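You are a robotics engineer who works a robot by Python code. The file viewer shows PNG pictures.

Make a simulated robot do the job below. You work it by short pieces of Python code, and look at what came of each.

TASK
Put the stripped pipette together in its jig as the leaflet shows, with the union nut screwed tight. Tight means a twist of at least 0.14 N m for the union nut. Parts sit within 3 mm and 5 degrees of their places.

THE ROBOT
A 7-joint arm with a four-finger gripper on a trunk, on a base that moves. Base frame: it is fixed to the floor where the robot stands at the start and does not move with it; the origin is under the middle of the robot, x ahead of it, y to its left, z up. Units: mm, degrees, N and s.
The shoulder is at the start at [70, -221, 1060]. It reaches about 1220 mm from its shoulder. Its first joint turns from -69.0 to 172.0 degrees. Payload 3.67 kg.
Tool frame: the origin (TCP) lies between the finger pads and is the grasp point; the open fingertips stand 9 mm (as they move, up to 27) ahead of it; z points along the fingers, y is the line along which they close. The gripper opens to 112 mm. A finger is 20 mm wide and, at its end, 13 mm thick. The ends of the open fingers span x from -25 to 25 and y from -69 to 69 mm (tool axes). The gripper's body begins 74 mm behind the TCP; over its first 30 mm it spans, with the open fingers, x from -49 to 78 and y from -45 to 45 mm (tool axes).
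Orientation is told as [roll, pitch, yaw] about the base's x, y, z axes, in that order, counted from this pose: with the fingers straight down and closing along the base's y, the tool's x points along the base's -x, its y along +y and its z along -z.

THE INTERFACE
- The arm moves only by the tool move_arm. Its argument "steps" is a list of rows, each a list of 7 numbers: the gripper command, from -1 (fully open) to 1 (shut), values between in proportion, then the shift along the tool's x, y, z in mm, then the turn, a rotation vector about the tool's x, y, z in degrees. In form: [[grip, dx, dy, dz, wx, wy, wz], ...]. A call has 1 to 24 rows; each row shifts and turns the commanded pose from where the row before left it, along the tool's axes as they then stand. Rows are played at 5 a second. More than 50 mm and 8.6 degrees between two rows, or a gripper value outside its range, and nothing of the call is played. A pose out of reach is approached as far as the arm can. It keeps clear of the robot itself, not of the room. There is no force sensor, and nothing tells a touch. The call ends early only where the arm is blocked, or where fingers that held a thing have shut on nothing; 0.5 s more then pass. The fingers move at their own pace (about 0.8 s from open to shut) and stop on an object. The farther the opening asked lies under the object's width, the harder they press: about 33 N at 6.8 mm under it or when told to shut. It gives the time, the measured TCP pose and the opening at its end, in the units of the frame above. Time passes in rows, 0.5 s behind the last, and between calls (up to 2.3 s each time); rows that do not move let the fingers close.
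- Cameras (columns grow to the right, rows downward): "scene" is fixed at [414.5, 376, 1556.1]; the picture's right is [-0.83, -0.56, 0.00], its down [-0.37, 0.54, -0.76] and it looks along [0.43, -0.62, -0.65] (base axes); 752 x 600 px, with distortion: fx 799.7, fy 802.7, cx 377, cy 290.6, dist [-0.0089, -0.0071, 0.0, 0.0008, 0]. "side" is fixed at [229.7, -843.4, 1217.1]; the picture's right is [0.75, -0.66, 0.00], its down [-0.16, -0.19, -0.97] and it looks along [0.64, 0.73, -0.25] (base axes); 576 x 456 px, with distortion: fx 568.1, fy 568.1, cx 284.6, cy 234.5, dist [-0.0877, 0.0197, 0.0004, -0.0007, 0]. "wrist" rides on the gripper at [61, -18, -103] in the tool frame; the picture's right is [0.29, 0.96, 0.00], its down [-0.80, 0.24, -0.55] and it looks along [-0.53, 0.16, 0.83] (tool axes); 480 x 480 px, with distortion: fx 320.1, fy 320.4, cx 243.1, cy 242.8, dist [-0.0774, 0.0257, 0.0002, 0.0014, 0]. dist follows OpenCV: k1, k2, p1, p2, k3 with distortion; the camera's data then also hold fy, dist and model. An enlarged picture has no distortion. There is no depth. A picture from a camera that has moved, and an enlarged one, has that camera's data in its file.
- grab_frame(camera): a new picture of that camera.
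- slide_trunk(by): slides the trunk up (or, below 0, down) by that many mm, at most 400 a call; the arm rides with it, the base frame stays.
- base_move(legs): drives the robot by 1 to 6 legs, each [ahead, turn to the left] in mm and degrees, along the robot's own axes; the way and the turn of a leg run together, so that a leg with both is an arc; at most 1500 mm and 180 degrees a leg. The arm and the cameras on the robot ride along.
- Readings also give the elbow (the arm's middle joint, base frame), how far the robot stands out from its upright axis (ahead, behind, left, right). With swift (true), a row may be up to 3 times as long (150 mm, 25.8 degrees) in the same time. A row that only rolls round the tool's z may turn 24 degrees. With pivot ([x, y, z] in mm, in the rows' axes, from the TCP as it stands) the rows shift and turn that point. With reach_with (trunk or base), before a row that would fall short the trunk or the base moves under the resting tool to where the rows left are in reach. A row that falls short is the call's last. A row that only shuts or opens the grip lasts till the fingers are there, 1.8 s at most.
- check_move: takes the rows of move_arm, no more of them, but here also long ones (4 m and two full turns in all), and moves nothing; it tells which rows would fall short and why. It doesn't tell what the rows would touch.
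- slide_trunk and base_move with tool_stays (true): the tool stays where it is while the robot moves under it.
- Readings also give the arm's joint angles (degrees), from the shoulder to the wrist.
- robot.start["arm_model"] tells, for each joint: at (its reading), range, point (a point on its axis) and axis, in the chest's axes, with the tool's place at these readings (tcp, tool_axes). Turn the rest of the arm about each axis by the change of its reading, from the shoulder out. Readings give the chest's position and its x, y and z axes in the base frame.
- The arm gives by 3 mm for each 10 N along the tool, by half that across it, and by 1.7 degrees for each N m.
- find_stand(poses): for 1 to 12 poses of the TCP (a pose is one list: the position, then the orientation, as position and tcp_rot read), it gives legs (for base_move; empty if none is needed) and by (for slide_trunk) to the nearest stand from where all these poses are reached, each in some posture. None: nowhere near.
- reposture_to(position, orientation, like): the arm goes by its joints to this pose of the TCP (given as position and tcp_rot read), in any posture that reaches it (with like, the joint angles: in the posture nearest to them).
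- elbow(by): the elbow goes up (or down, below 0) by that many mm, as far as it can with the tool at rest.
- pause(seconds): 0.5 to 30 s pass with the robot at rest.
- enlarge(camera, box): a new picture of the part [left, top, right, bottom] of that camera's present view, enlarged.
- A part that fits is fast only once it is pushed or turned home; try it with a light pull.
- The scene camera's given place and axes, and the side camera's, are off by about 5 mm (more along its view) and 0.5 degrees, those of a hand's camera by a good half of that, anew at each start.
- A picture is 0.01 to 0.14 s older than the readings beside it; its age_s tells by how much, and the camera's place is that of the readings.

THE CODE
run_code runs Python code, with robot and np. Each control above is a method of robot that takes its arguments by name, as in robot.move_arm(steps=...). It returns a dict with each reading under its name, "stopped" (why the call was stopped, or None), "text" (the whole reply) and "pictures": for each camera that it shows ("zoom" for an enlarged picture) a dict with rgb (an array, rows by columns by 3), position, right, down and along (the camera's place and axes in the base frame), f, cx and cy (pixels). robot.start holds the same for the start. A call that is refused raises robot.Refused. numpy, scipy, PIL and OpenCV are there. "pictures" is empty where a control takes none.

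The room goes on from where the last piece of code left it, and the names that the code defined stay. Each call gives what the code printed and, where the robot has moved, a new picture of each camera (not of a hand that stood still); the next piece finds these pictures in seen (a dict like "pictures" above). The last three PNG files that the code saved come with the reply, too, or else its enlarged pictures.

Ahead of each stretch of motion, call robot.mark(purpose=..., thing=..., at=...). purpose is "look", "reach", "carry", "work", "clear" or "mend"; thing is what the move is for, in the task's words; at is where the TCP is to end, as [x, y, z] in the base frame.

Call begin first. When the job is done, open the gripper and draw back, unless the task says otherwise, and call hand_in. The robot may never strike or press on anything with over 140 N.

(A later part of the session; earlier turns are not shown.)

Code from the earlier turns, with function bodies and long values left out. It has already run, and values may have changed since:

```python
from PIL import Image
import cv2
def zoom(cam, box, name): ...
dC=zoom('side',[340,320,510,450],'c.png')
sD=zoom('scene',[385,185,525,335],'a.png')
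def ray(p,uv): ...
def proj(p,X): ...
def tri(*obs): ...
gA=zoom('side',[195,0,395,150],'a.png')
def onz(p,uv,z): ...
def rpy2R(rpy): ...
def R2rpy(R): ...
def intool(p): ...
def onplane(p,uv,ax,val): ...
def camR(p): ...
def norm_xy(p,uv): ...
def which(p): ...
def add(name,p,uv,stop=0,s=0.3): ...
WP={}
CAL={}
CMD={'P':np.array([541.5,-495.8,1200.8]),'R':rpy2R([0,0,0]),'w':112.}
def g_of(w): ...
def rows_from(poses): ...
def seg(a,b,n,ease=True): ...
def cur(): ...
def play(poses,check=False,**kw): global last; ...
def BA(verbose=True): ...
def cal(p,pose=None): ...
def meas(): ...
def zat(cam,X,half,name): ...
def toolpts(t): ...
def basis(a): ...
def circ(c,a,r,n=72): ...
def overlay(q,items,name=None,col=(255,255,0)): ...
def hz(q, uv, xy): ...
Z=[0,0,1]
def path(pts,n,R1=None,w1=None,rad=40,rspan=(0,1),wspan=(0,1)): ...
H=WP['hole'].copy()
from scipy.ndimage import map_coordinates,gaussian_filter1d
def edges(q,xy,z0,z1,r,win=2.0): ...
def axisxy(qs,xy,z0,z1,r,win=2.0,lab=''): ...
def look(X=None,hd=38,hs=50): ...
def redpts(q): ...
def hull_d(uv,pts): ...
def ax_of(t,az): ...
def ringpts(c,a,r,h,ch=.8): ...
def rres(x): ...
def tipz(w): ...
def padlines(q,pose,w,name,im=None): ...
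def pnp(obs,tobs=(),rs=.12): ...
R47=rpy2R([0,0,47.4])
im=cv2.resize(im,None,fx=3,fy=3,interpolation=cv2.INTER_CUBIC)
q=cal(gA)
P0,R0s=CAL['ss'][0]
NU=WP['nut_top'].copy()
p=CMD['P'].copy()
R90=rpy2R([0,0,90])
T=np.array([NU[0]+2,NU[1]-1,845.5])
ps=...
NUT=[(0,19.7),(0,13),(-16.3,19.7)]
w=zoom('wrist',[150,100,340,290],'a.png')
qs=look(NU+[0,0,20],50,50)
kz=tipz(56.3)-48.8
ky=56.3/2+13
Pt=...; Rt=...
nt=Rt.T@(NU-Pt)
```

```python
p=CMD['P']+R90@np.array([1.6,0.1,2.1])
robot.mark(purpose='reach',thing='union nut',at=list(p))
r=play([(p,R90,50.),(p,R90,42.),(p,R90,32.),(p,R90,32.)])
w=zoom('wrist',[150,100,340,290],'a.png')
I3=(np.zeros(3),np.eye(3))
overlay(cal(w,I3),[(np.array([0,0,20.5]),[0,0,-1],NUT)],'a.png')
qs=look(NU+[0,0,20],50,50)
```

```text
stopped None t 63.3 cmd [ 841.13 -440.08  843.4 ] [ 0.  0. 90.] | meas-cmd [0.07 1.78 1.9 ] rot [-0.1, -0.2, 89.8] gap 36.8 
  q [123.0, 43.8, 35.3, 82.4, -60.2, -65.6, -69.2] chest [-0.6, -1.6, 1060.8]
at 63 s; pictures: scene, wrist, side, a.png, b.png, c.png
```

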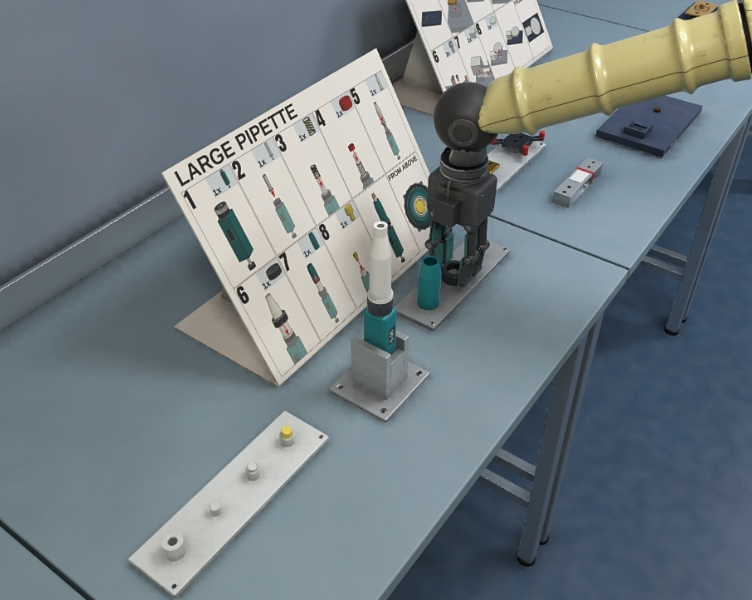

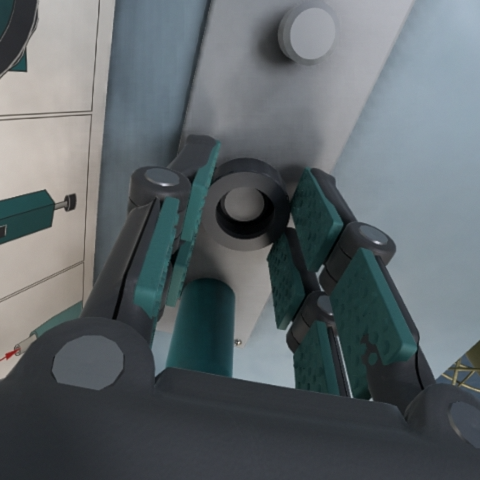

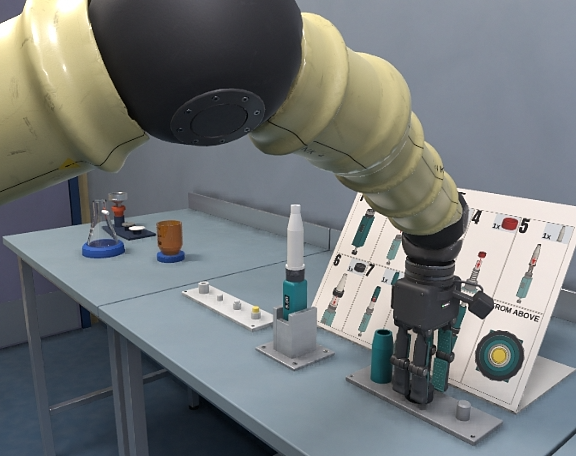

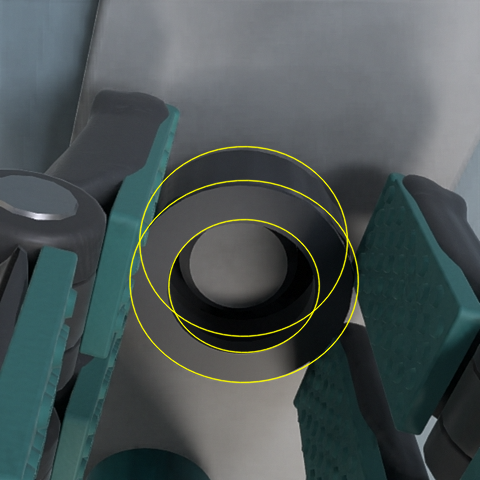

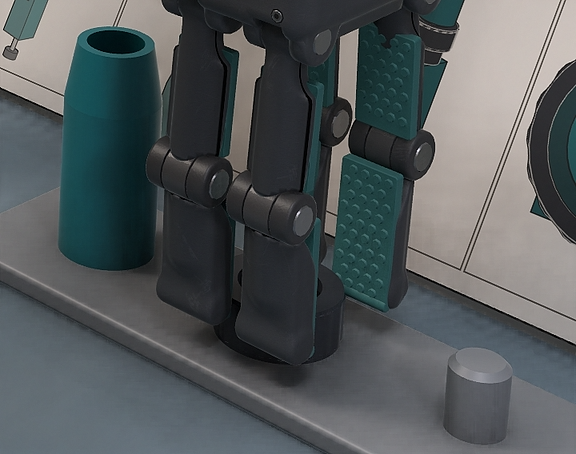

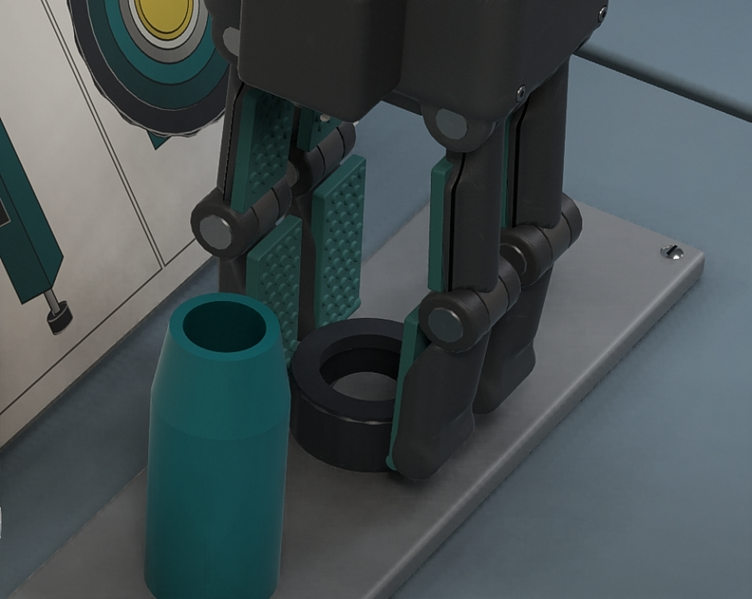

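```python
qs=look(H+[0,0,50],50,65)
axisxy(qs,H,930,936,15,lab='boss');axisxy(qs,H,962,968,12.4,win=1.5,lab='shaft');axisxy(qs,H,1037,1043,7.6,win=1.5,lab='tip')
Ry=lambda y: rpy2R([0,0,y])
T=np.array([815.8,-208.8,1062.]);p=CMD['P'].copy();YAW=190.
ps=path([p+[0,0,150],T+[0,-50,55],T+[0,0,50],T+[0,0,8]],18,R1=Ry(YAW),rspan=(.15,.88),rad=50)+[(T+[0,0,z],Ry(YAW),32.) for z in(3,0)]
print(np.array([q[0] for q in ps]))
r=play(ps+[(T+[0,0,-85],Ry(YAW-k),32.) for k in(0,110,220,320)],check=True)
```

```text
boss xy [ 814.58 -207.54] offs [-0.12, 0.0] widths [29.65, 29.8]
shaft xy [ 814.36 -207.97] offs [0.0, 0.43] widths [25.0, 25.15]
tip xy [ 814.5  -208.23] offs [0.28, 0.45] widths [14.95, 14.9]
[[ 841.13 -440.08  852.56]
 [ 841.13 -440.08  867.2 ]
 [ 841.13 -440.08  886.66]
 [ 841.13 -440.08  910.23]
 [ 841.13 -440.08  937.24]
 [ 840.78 -437.54  966.8 ]
 [ 839.03 -425.04  995.8 ]
 [ 835.82 -402.03 1019.25]
 [ 831.94 -374.27 1038.27]
 [ 828.05 -346.47 1057.23]
 [ 824.24 -319.23 1075.8 ]
 [ 820.61 -293.04 1093.5 ]
 [ 817.62 -267.07 1107.63]
 [ 815.92 -241.16 1114.58]
 [ 815.8  -218.41 1109.91]
 [ 815.8  -208.93 1093.8 ]
 [ 815.8  -208.8  1079.16]
 [ 815.8  -208.8  1070.  ]
 [ 815.8  -208.8  1065.  ]
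 [ 815.8  -208.8  1062.  ]]
every row is in reach
at 63 s; pictures: scene, wrist, side, b.png, c.png
```

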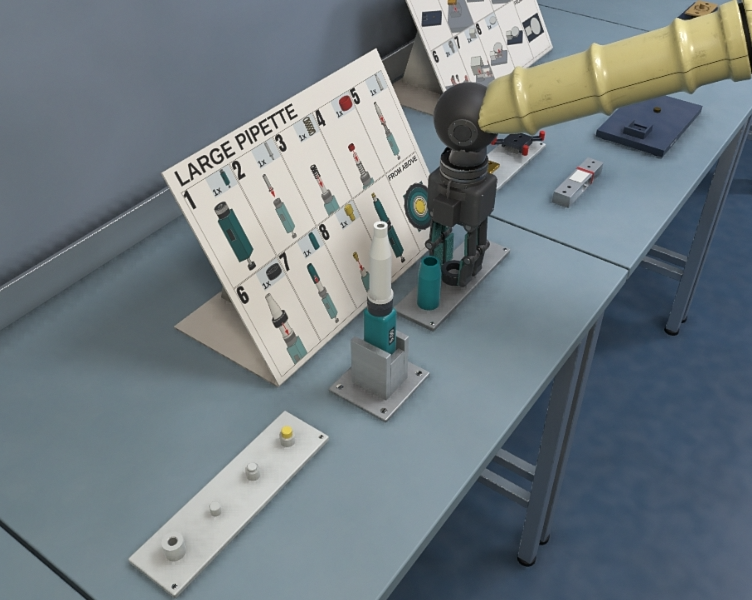

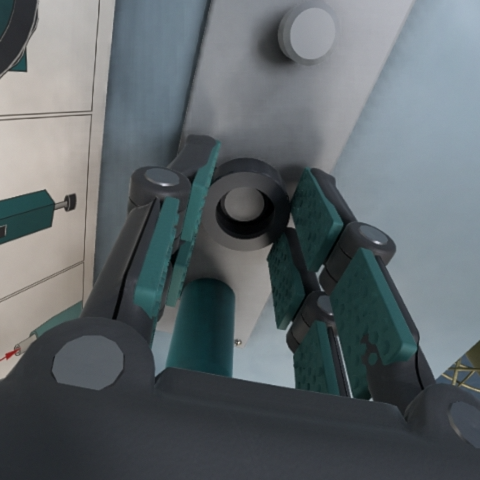

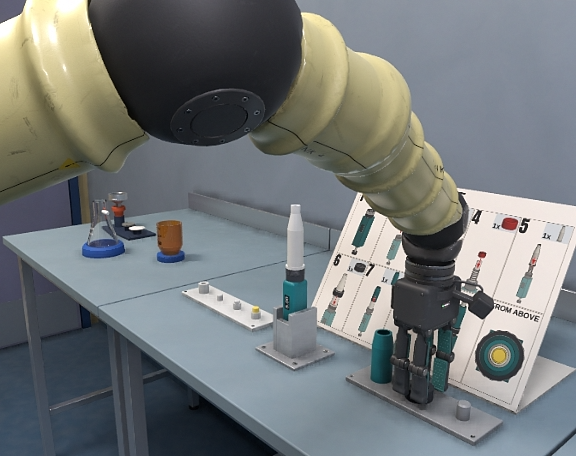

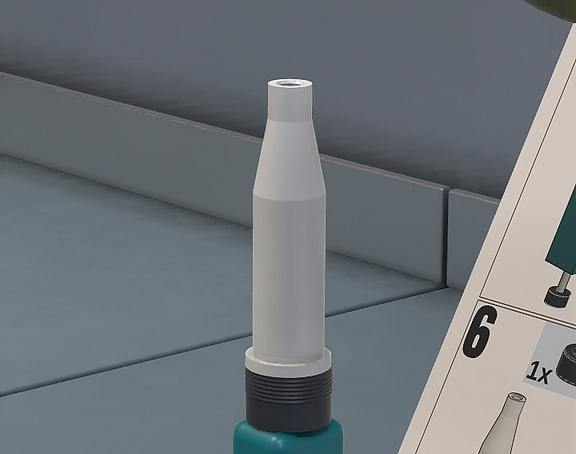

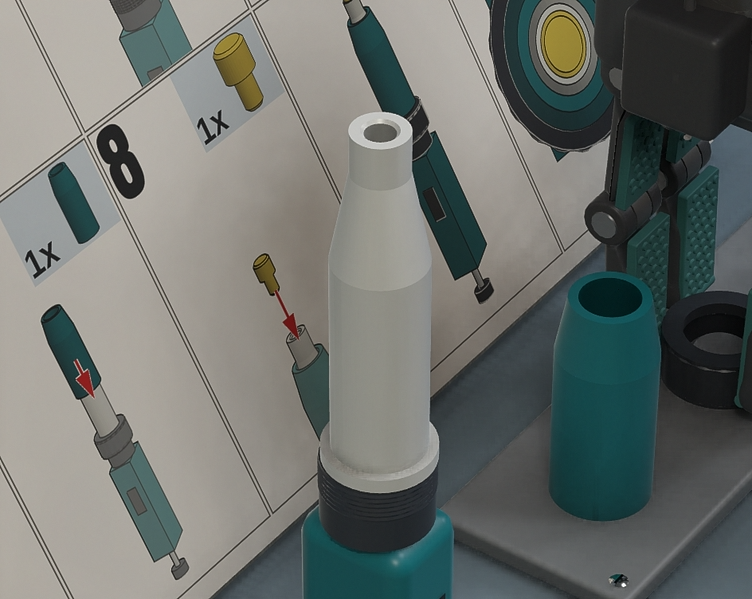

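```python
TIP=np.array([814.5,-208.25,hz(qs[0],(290,83),H)[0]]);print(TIP)
robot.mark(purpose='carry',thing='union nut',at=list(T))
ps=path([p+[0,0,150],T+[0,-50,58],T+[0,0,60],T+[0,0,8]],19,R1=Ry(YAW),rspan=(.15,.85),rad=50)+[(T+[0,0,z],Ry(YAW),32.) for z in(3,0)]
r=play(ps);print(r['text'])
w=zoom('wrist',[150,100,340,290],'a.png')
overlay(cal(w,I3),[(np.array([0,0,20.5]),[0,0,-1],NUT)],'a.png')
qs=look(H+[0,0,85])
axisxy(qs,H,1027,1032,19.8,win=3,lab='nut');axisxy(qs,H,985,995,12.4,win=1.5,lab='shaft');
```

```text
[ 814.5  -208.25 1047.07]
stopped None t 67.8 cmd [ 815.8 -208.8 1062. ] [   0.    0. -170.] | meas-cmd [1.  2.3 0.9] rot [0.2, -0.2, -169.9] gap 36.8 
  q [127.7, 35.0, 57.1, 86.3, -59.3, -84.3, -149.3] chest [-0.5, -1.5, 1060.2]
t: 67.8
position: [816.8, -206.5, 1062.9]
tcp_rot: [0.2, -0.2, -169.9]
finger_gap: 36.8
joint angles: [127.7, 35.0, 57.1, 86.3, -59.3, -84.3, -149.3]
elbow: [433.6, -496.5, 1315.7]
joints allow a turn about the tool's z of: [360.0, -20.0]
trunk travel left (down, up): [-508.0, 332.0]
robot x, y, heading: [-2.9, 1.6, 0.1]
stands out: [900.0, 280.0, 300.0, 594.0]
chest position: [-0.5, -1.5, 1060.2]
chest axes: [[1.0, 0.0, -0.0003], [0.0, 1.0, 0.0005], [0.0003, -0.0005, 1.0]]
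nut xy [ 813.28 -207.9 ] offs [-0.85, 1.28] widths [39.3, 39.15]
shaft xy [ 814.34 -208.03] offs [0.03, 0.48] widths [24.95, 24.85]
at 68 s; pictures: scene, wrist, side, a.png, b.png, c.png
```

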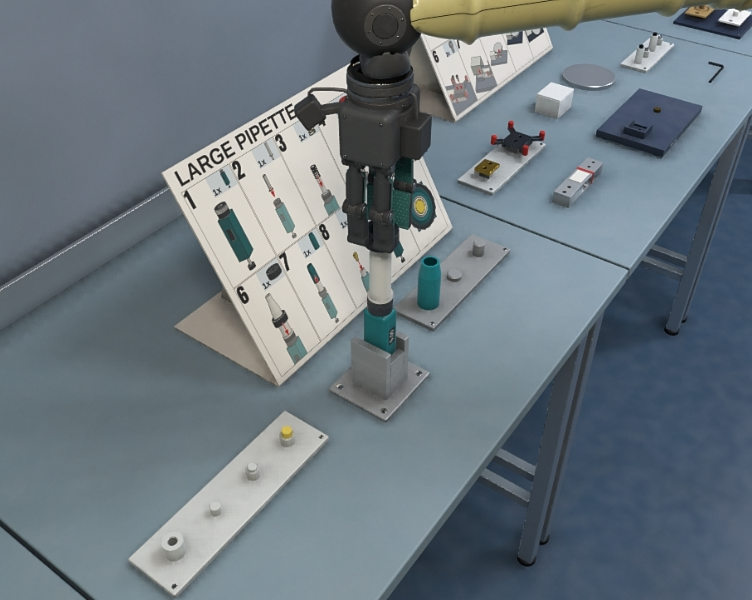

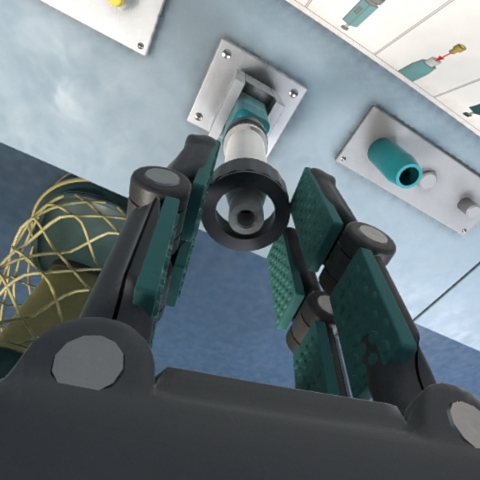

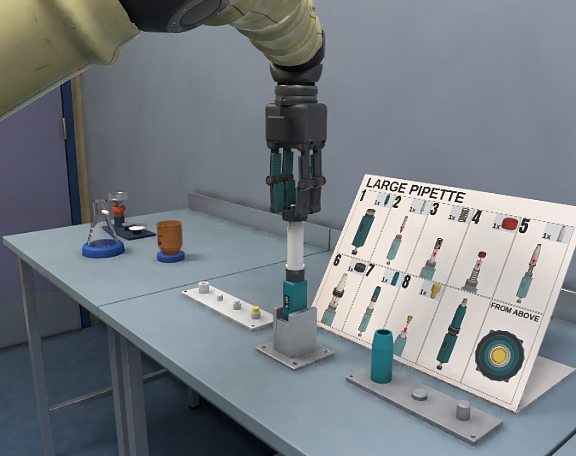

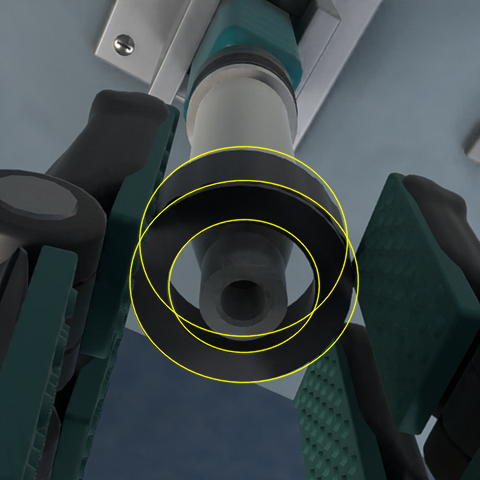

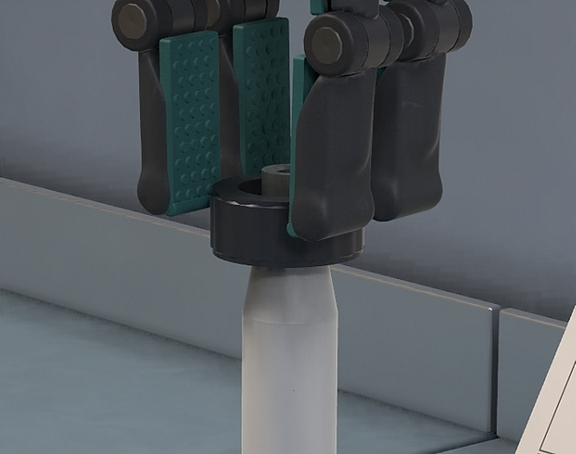

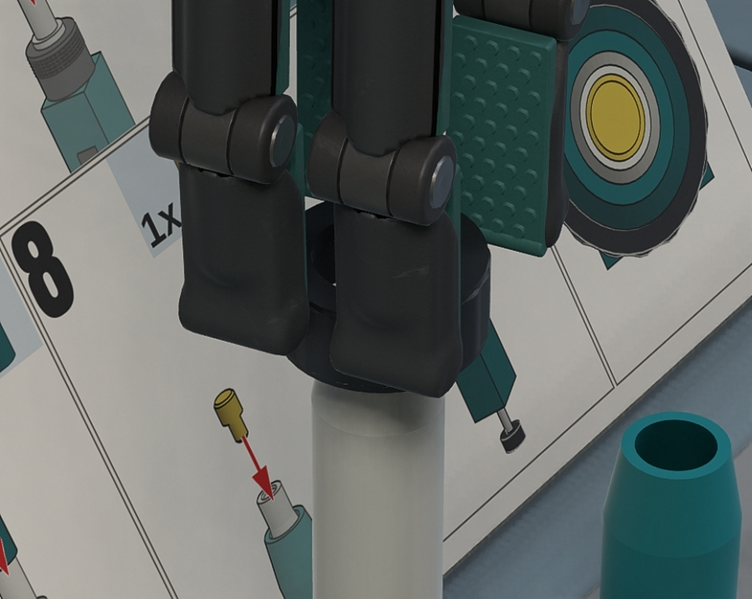

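```python
print([hz(qs[0],uv,H) for uv in [(210,192),(211,252)]])
p=np.array([816.7,-208.75,0])
robot.mark(purpose='carry',thing='union nut',at=[p[0],p[1],990])
r=play([(p+[0,0,z],Ry(YAW),32.) for z in (1056,1048,1041,1035,1029,1021,1011,1001,994,990)])
def nutlook(zb):
    w=zoom('wrist',[150,100,340,290],'a.png')
    overlay(cal(w,I3),[(np.array([0,0,20.5]),[0,0,-1],NUT)],'a.png')
    qs=look(H+[0,0,15])
    axisxy(qs,H,zb+2,zb+6,19.7,win=2,lab='nut');axisxy(qs,H,928.5,932,15,win=2,lab='boss')
    return qs
qs=nutlook(954.5)
```

```text
[(np.float64(1041.16), -20.41), (np.float64(1025.29), -20.23)]
stopped None t 70.2 cmd [ 816.7  -208.75  990.  ] [   0.    0. -170.] | meas-cmd [2.3  2.55 3.1 ] rot [0.2, -0.2, -169.9] gap 36.8 
  q [124.2, 35.7, 55.4, 89.2, -62.1, -79.0, -147.9] chest [-0.5, -1.7, 1060.8]
nut xy [ 814.49 -208.35] offs [0.35, 0.53] widths [39.3, 38.85]
boss xy [ 814.63 -207.49] offs [-0.12, -0.07] widths [29.55, 29.95]
at 70 s; pictures: scene, wrist, side, a.png, b.png, c.png
```

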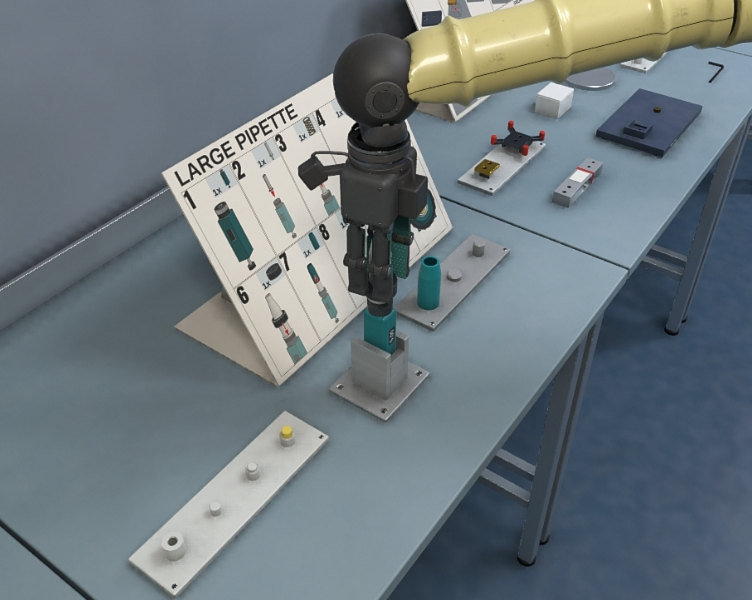

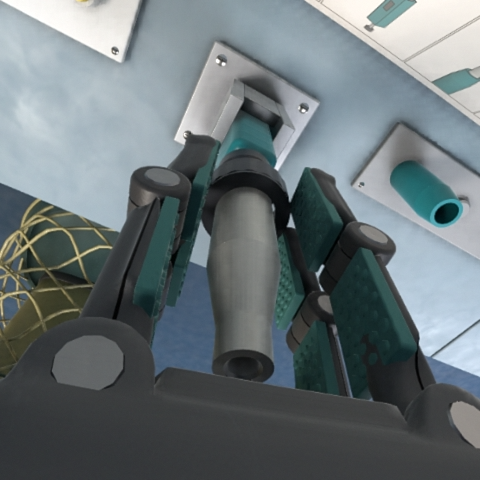

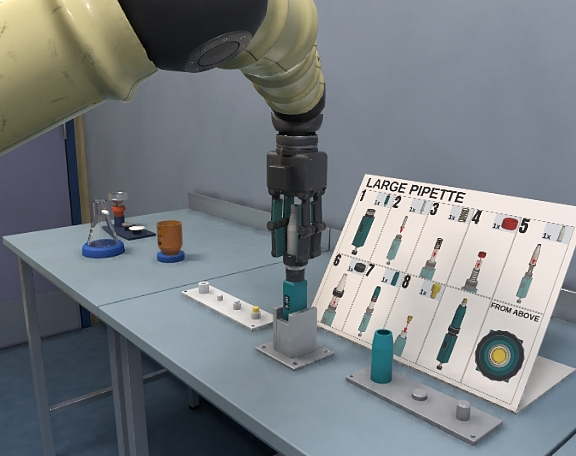

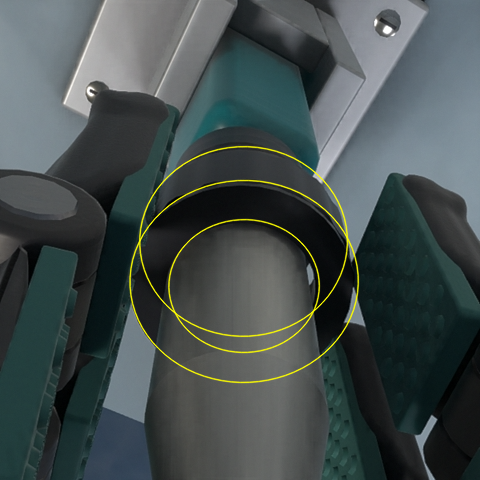

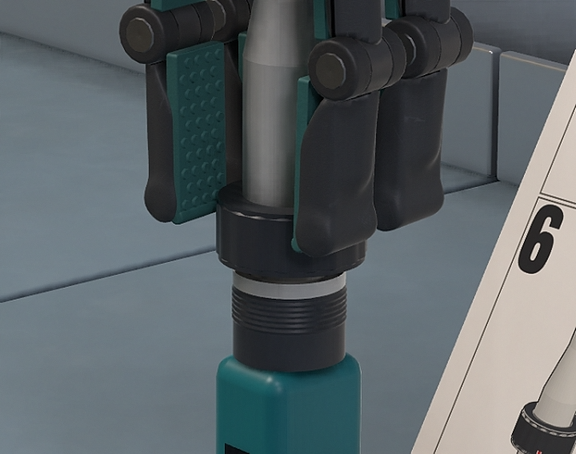

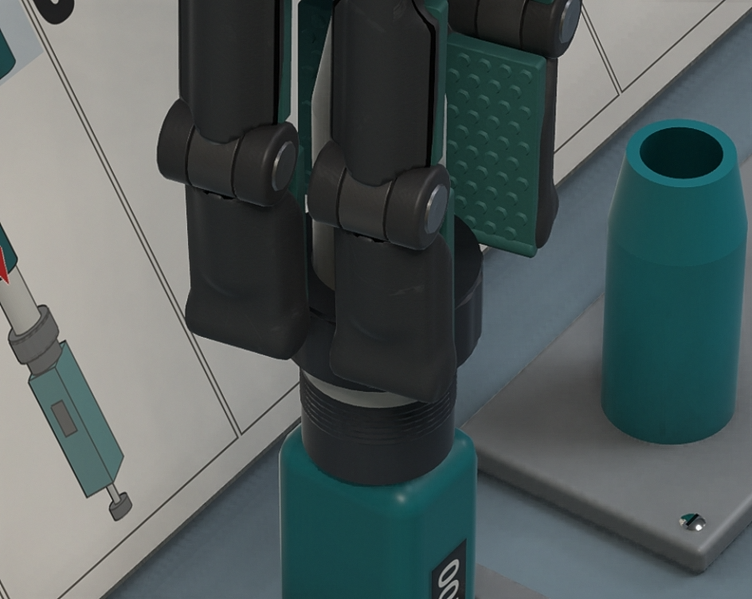

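```python
def nutz(q,xy,z0,win=4):
    # height of the nut's lower front edge, seen from the side
    d=q['position'][:2]-np.array(xy[:2]);a0=np.arctan2(d[1],d[0]);zs=np.arange(z0-win,z0+win,.05)
    an=a0+np.radians(np.r_[np.linspace(-80,-52,12),np.linspace(52,80,12)])
    X=np.array([[xy[0]+19.4*np.cos(t),xy[1]+19.4*np.sin(t),z] for t in an for z in zs]);uv=proj(q,X)
    I=map_coordinates(q['rgb'].astype(float).mean(2),[uv[:,1],uv[:,0]],order=1).reshape(len(an),-1)
    return round(zs[np.argmin(gaussian_filter1d(I,3,axis=1,order=1).mean(0))],2)
print(nutz(qs[0],H,954.5))
p=np.array([816.8,-208.15,0])
robot.mark(purpose='work',thing='union nut',at=[p[0],p[1],980])
r=play([(p+[0,0,z],Ry(YAW),32.) for z in (988,985.5,983,981.5,980)])
qs=nutlook(946);print(nutz(qs[0],H,946))
```

```text
954.15
stopped None t 71.3 cmd [ 816.8  -208.15  980.  ] [   0.    0. -170.] | meas-cmd [0.3  1.15 1.3 ] rot [0.2, -0.2, -169.9] gap 36.8 
  q [123.8, 35.7, 54.9, 89.6, -62.5, -78.2, -147.6] chest [-0.6, -1.4, 1060.8]
nut xy [ 814.6  -208.37] offs [0.45, 0.45] widths [41.8, 38.9]
boss xy [ 814.39 -207.09] offs [-0.57, -0.1] widths [29.55, 29.9]
944.4
at 71 s; pictures: scene, wrist, side, a.png, b.png, c.png
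```

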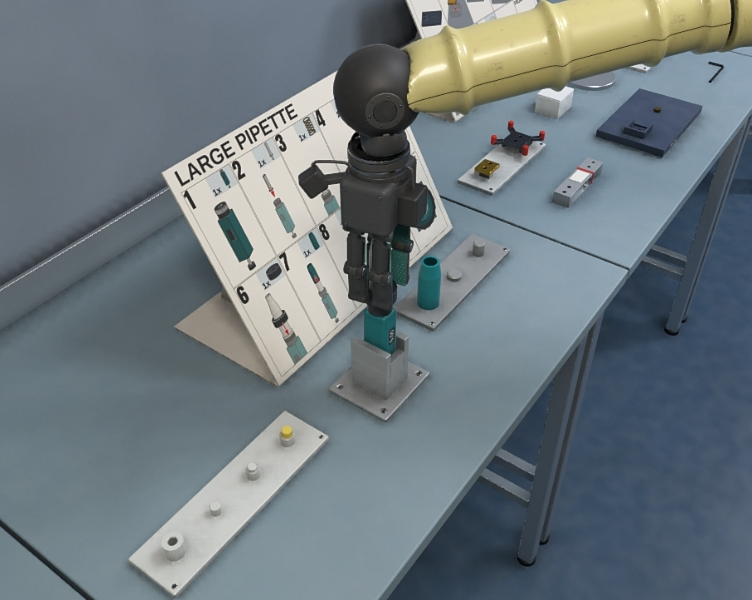

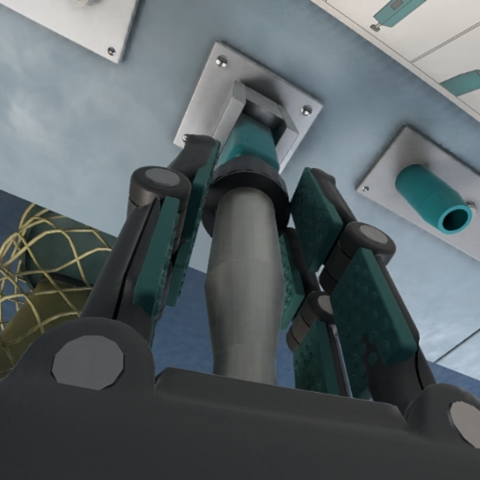

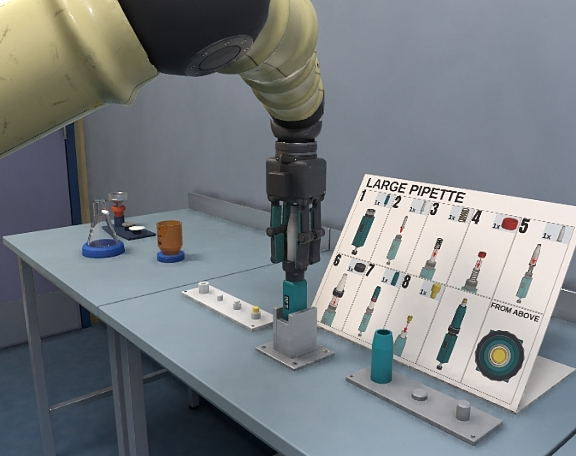

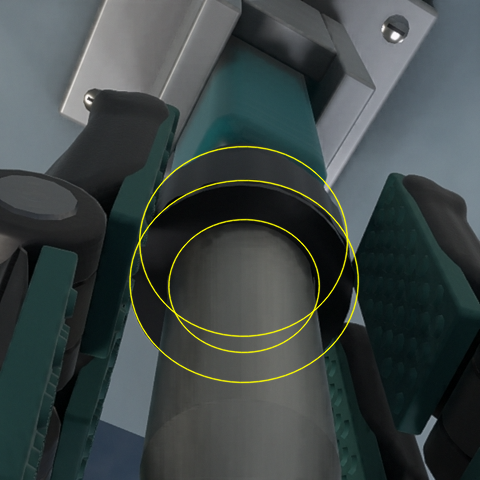

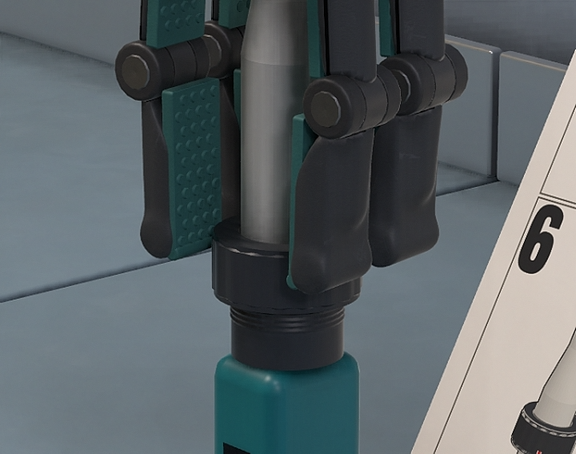

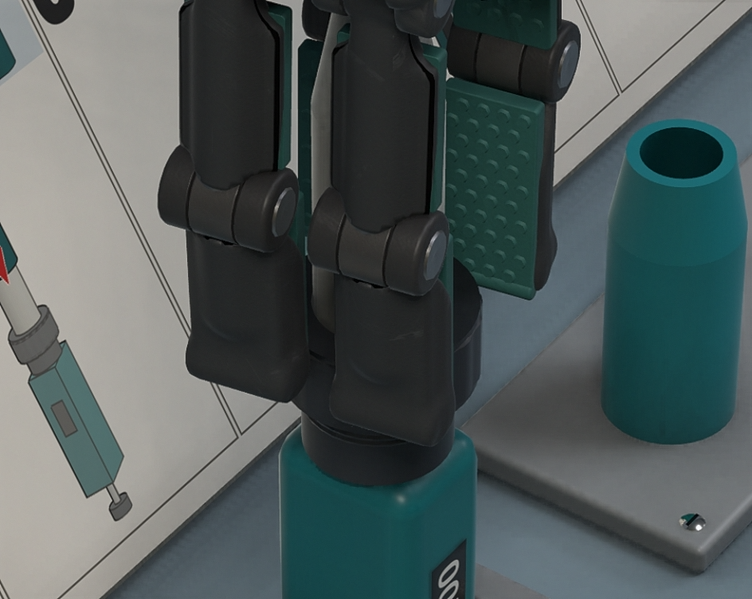

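```python
p=np.array([817.0,-208.45,0])
r=play([(p+[0,0,z],Ry(YAW),32.) for z in (979,978)])
qs=nutlook(944);print(nutz(qs[0],H,944))
```

```text
stopped None t 71.8 cmd [ 817.   -208.45  978.  ] [   0.    0. -170.] | meas-cmd [0.   1.25 3.2 ] rot [0.2, -0.1, -169.9] gap 36.8 
  q [123.8, 35.8, 54.9, 89.7, -62.5, -78.1, -147.6] chest [-0.8, -1.4, 1060.9]
nut xy [ 813.46 -207.81] offs [-0.77, 1.08] widths [39.25, 38.25]
boss xy [ 814.11 -207.35] offs [-0.6, 0.28] widths [29.6, 29.85]
943.95
at 72 s; pictures: scene, wrist, side, a.png, b.png, c.png
```

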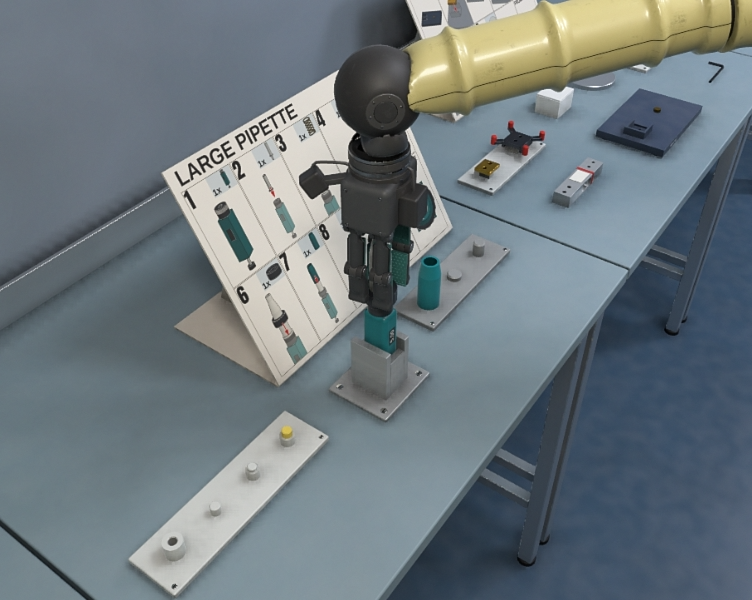

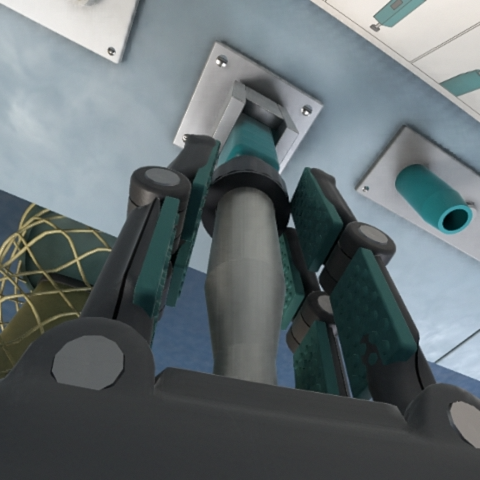

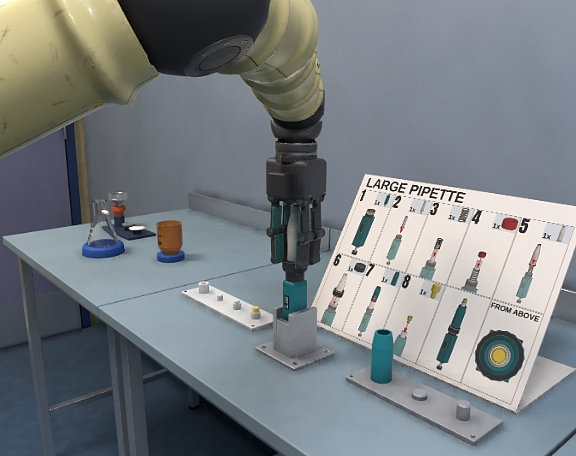

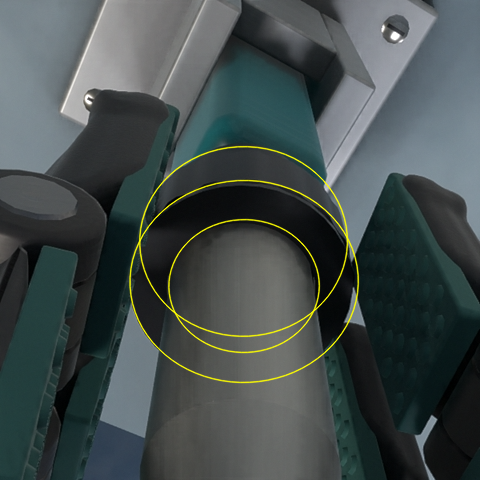

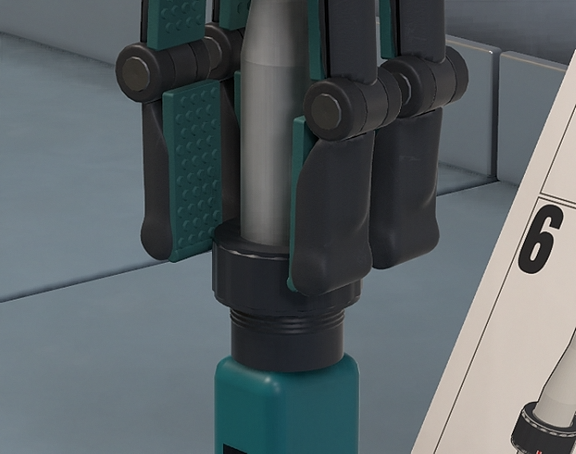

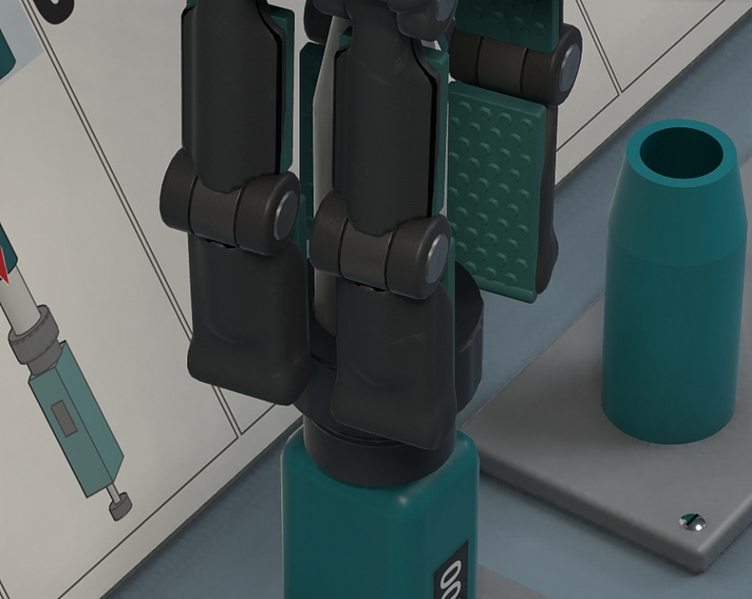

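```python
def turn(deg,n,dz=0.,w=None,dxy=(0,0)):
    global YAW
    w=CMD['w'] if w is None else w;p=CMD['P'].copy()
    ps=[(p+np.array([dxy[0],dxy[1],-dz])*i/n,Ry(YAW-deg*i/n),w) for i in range(1,n+1)]
    r=play(ps);YAW-=deg
    print('  yaw',YAW,'lag',round((r['tcp_rot'][2]-YAW+180)%360-180,2));return r
robot.mark(purpose='work',thing='union nut',at=[817,-208.4,977])
try: r=turn(120,7,0.8)
except robot.Refused as ex:
    print(ex);r=turn(120,15,0.8)
qs=nutlook(943);print(nutz(qs[0],H,943))
```

```text
stopped None t 73.8 cmd [ 817.   -208.45  977.2 ] [ 0.  0. 70.] | meas-cmd [0.1  0.95 3.6 ] rot [0.1, -0.2, 69.8] gap 36.8 
  q [133.9, 27.3, 36.4, 89.6, -47.7, -67.2, -35.3] chest [-0.9, -1.3, 1061.3]
  yaw 70.0 lag -0.2
nut xy [ 814.62 -207.2 ] offs [-0.32, -0.22] widths [39.15, 41.85]
boss xy [ 815.23 -206.64] offs [-0.25, -1.05] widths [29.5, 29.9]
944.5
at 74 s; pictures: scene, wrist, side, a.png, b.png, c.png
```

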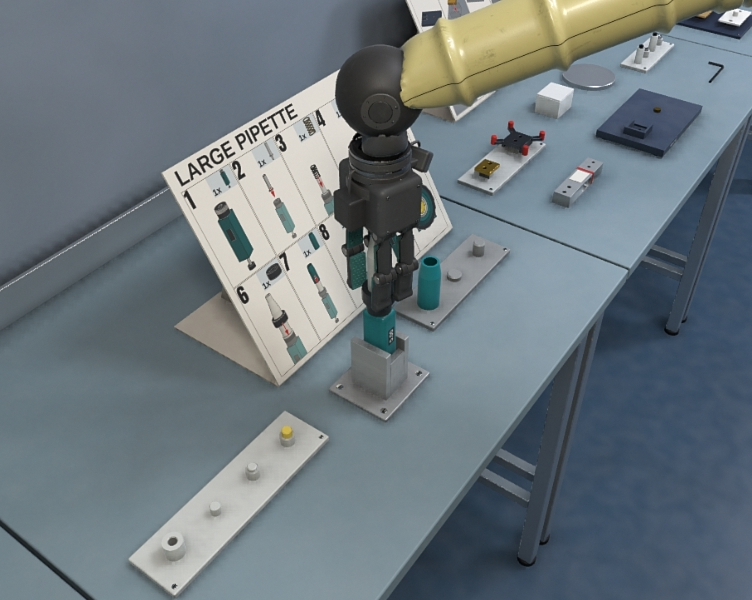

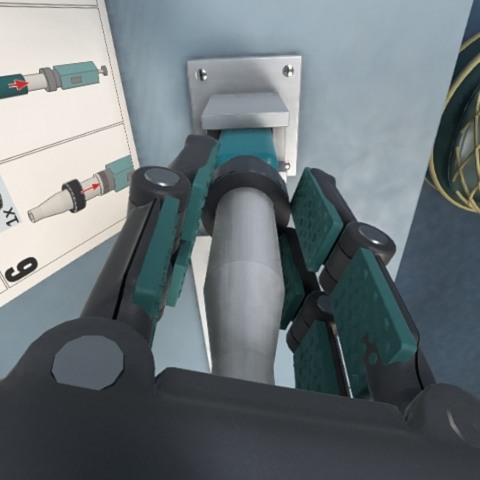

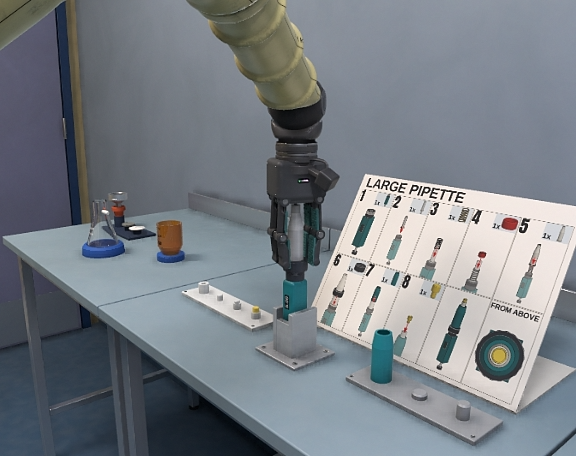

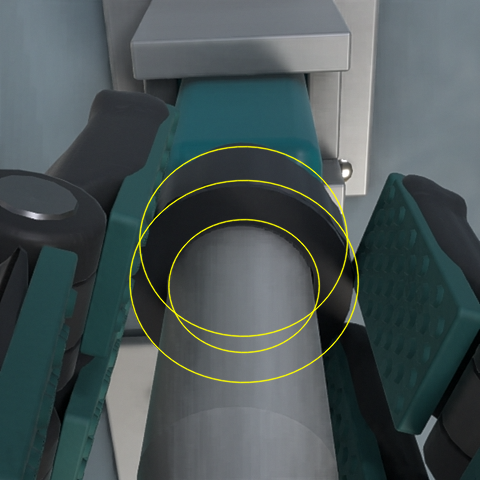

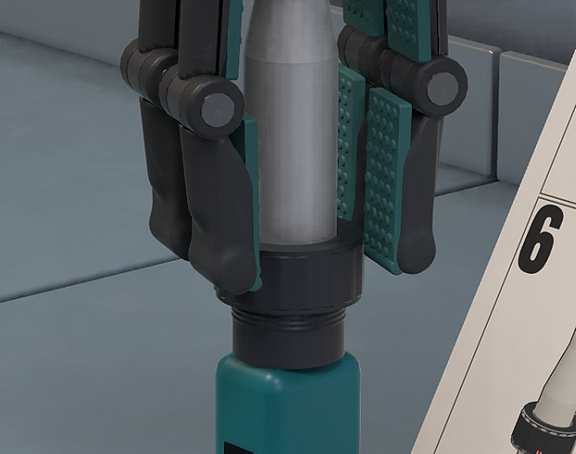

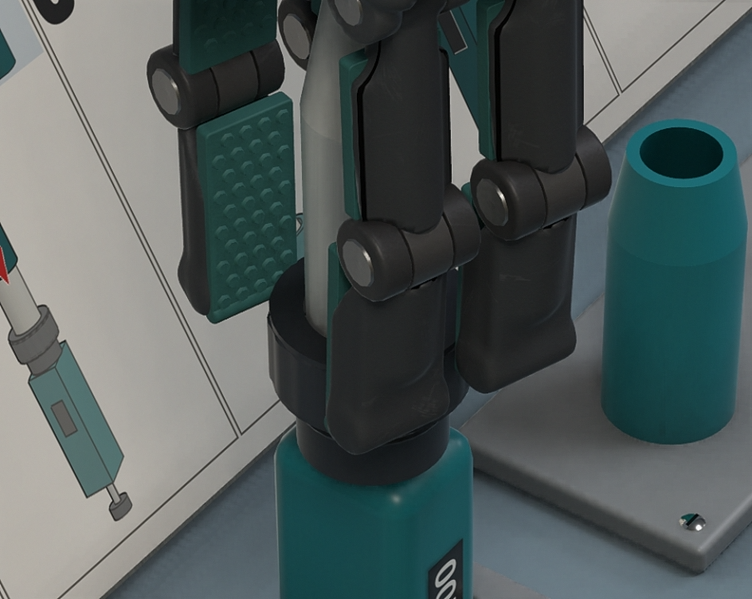

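```python
CROPS=[]
def ncrop():
    ims=[robot.enlarge(camera='side',box=[275,256,315,288])['pictures']['zoom'] for _ in range(2)]
    im=np.mean([i['rgb'] for i in ims],0);im=np.clip(255*(im/160)**0.8,0,255).astype(np.uint8)[:,90:490]
    im=np.ascontiguousarray(im);cv2.putText(im,str(TOT),(5,20),0,.7,(255,255,0),2)
    for y in range(0,454,50): cv2.line(im,(0,y),(12,y),(255,255,0),1)
    CROPS.append(im);Image.fromarray(np.hstack(CROPS[-3:])).save('b.png');q=cal(ims[0]);print('px/mm',np.diff(proj(q,[H,H-[0,0,1]]),axis=0));return q
TOT=120;ncrop()
r=turn(120,7,0.6,dxy=(-.5,-.4));TOT+=120
qs=nutlook(943);print(nutz(qs[0],H,943));ncrop();
```

```text
px/mm [[-0.01  8.57]]
stopped None t 75.5 cmd [ 816.5  -208.85  976.6 ] [  0.   0. -50.] | meas-cmd [0.3  1.25 4.9 ] rot [0.0, 0.1, -49.8] gap 36.8 
  q [142.2, 10.4, 13.1, 89.8, -19.6, -55.8, 65.4] chest [-1.2, 0.9, 1059.5]
  yaw -50.0 lag 0.2
nut xy [ 814.08 -209.83] offs [1.05, 1.7] widths [40.5, 39.4]
boss xy [ 815.05 -207.8 ] offs [0.4, -0.25] widths [29.6, 29.9]
944.0
px/mm [[-0.01  8.57]]
at 75 s; pictures: scene, wrist, side, a.png, c.png, b.png
```

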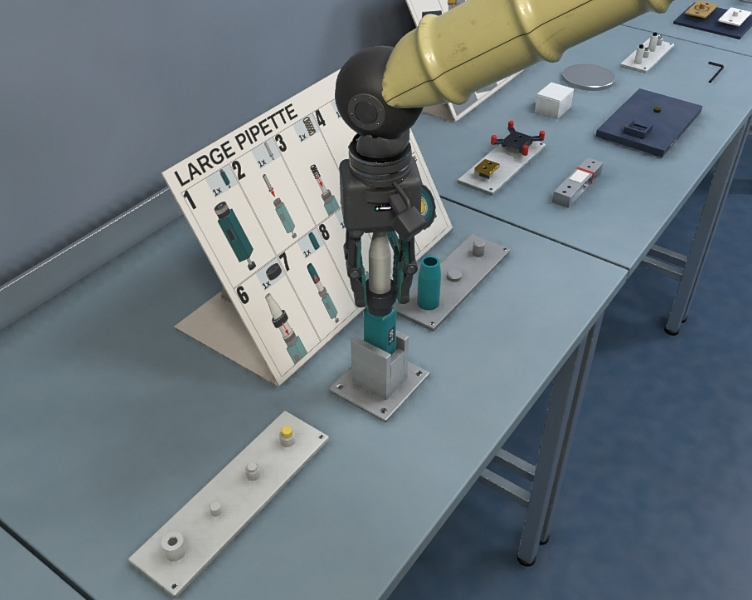

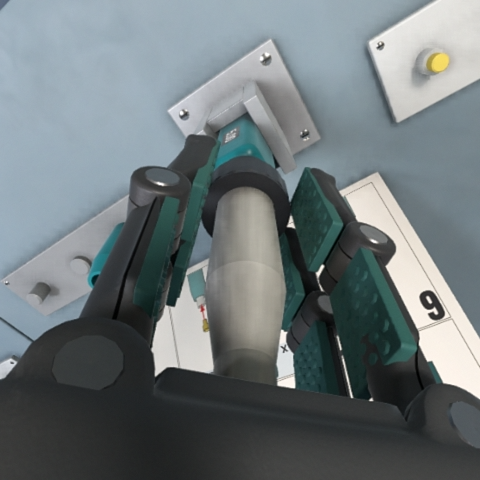

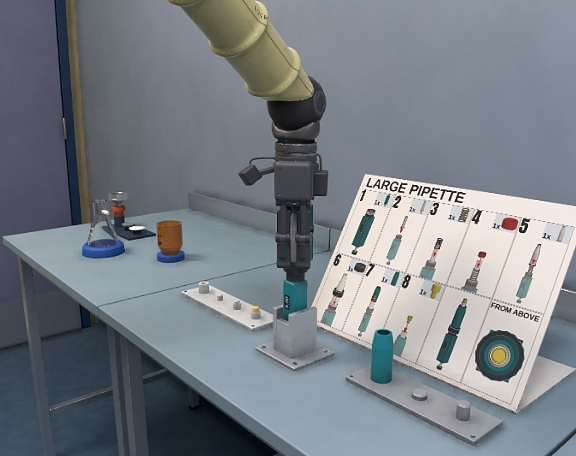

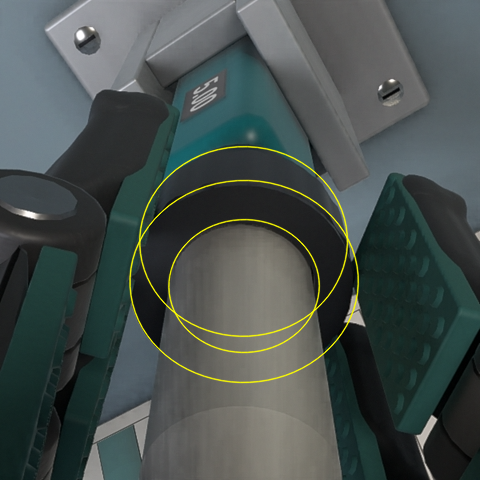

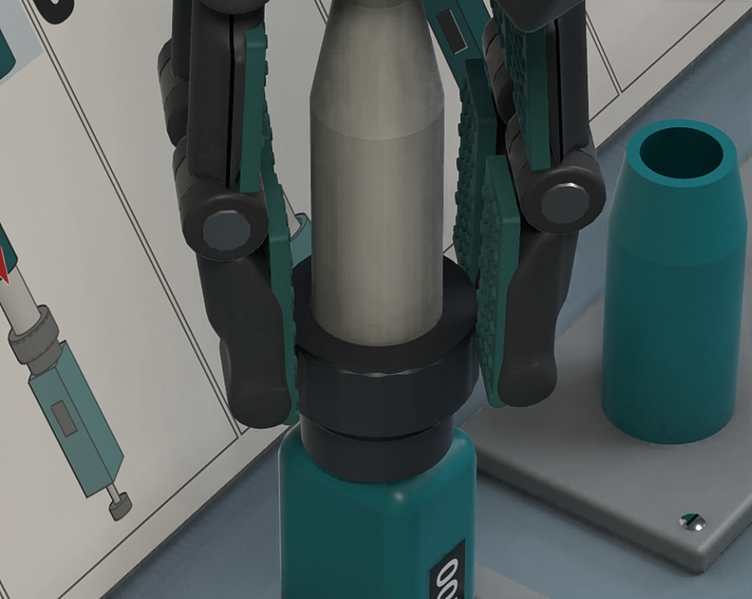

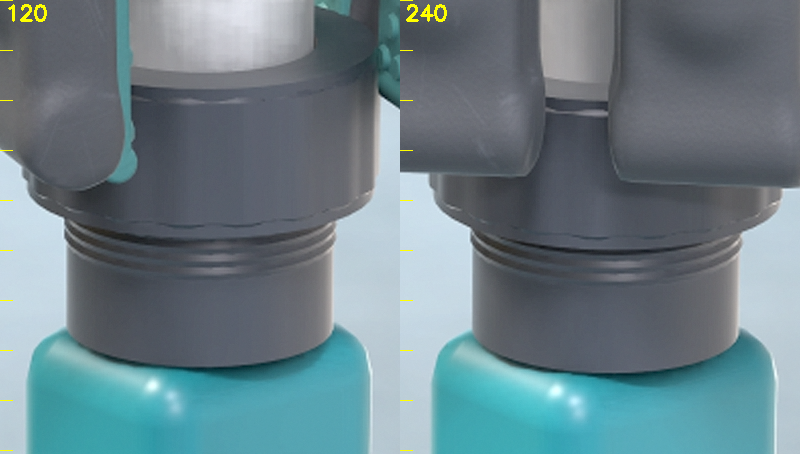

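```python
r=turn(100,6,0.3,dxy=(-.6,.3));TOT+=100
qs=nutlook(943);print(nutz(qs[0],H,943));ncrop();print(last['text'])
```

```text
stopped None t 77.2 cmd [ 815.9  -208.55  976.3 ] [   0.    0. -150.] | meas-cmd [1.   0.85 4.8 ] rot [-0.1, 0.3, -149.9] gap 36.8 
  q [143.3, -7.8, -6.9, 90.0, 13.0, -54.3, 141.4] chest [-0.9, 0.7, 1059.9]
  yaw -150.0 lag 0.1
nut xy [ 814.12 -209.31] offs [0.73, 1.38] widths [41.85, 40.55]
boss xy [ 815.26 -206.42] offs [-0.37, -1.2] widths [29.55, 28.8]
942.7
px/mm [[-0.01  8.57]]
t: 77.2
position: [816.9, -207.7, 981.1]
tcp_rot: [-0.1, 0.3, -149.9]
finger_gap: 36.8
joint angles: [143.3, -7.8, -6.9, 90.0, 13.0, -54.3, 141.4]
elbow: [409.3, -154.1, 1451.0]
joints allow a turn about the tool's z of: [30.0, -360.0]
trunk travel left (down, up): [-508.0, 332.0]
robot x, y, heading: [-2.9, 1.6, 0.1]
stands out: [883.0, 280.0, 300.0, 300.0]
chest position: [-0.9, 0.7, 1059.9]
chest axes: [[1.0, 0.0, 0.0], [0.0, 1.0, 0.0002], [0.0, -0.0002, 1.0]]
at 77 s; pictures: scene, wrist, side, a.png, c.png, b.png
```

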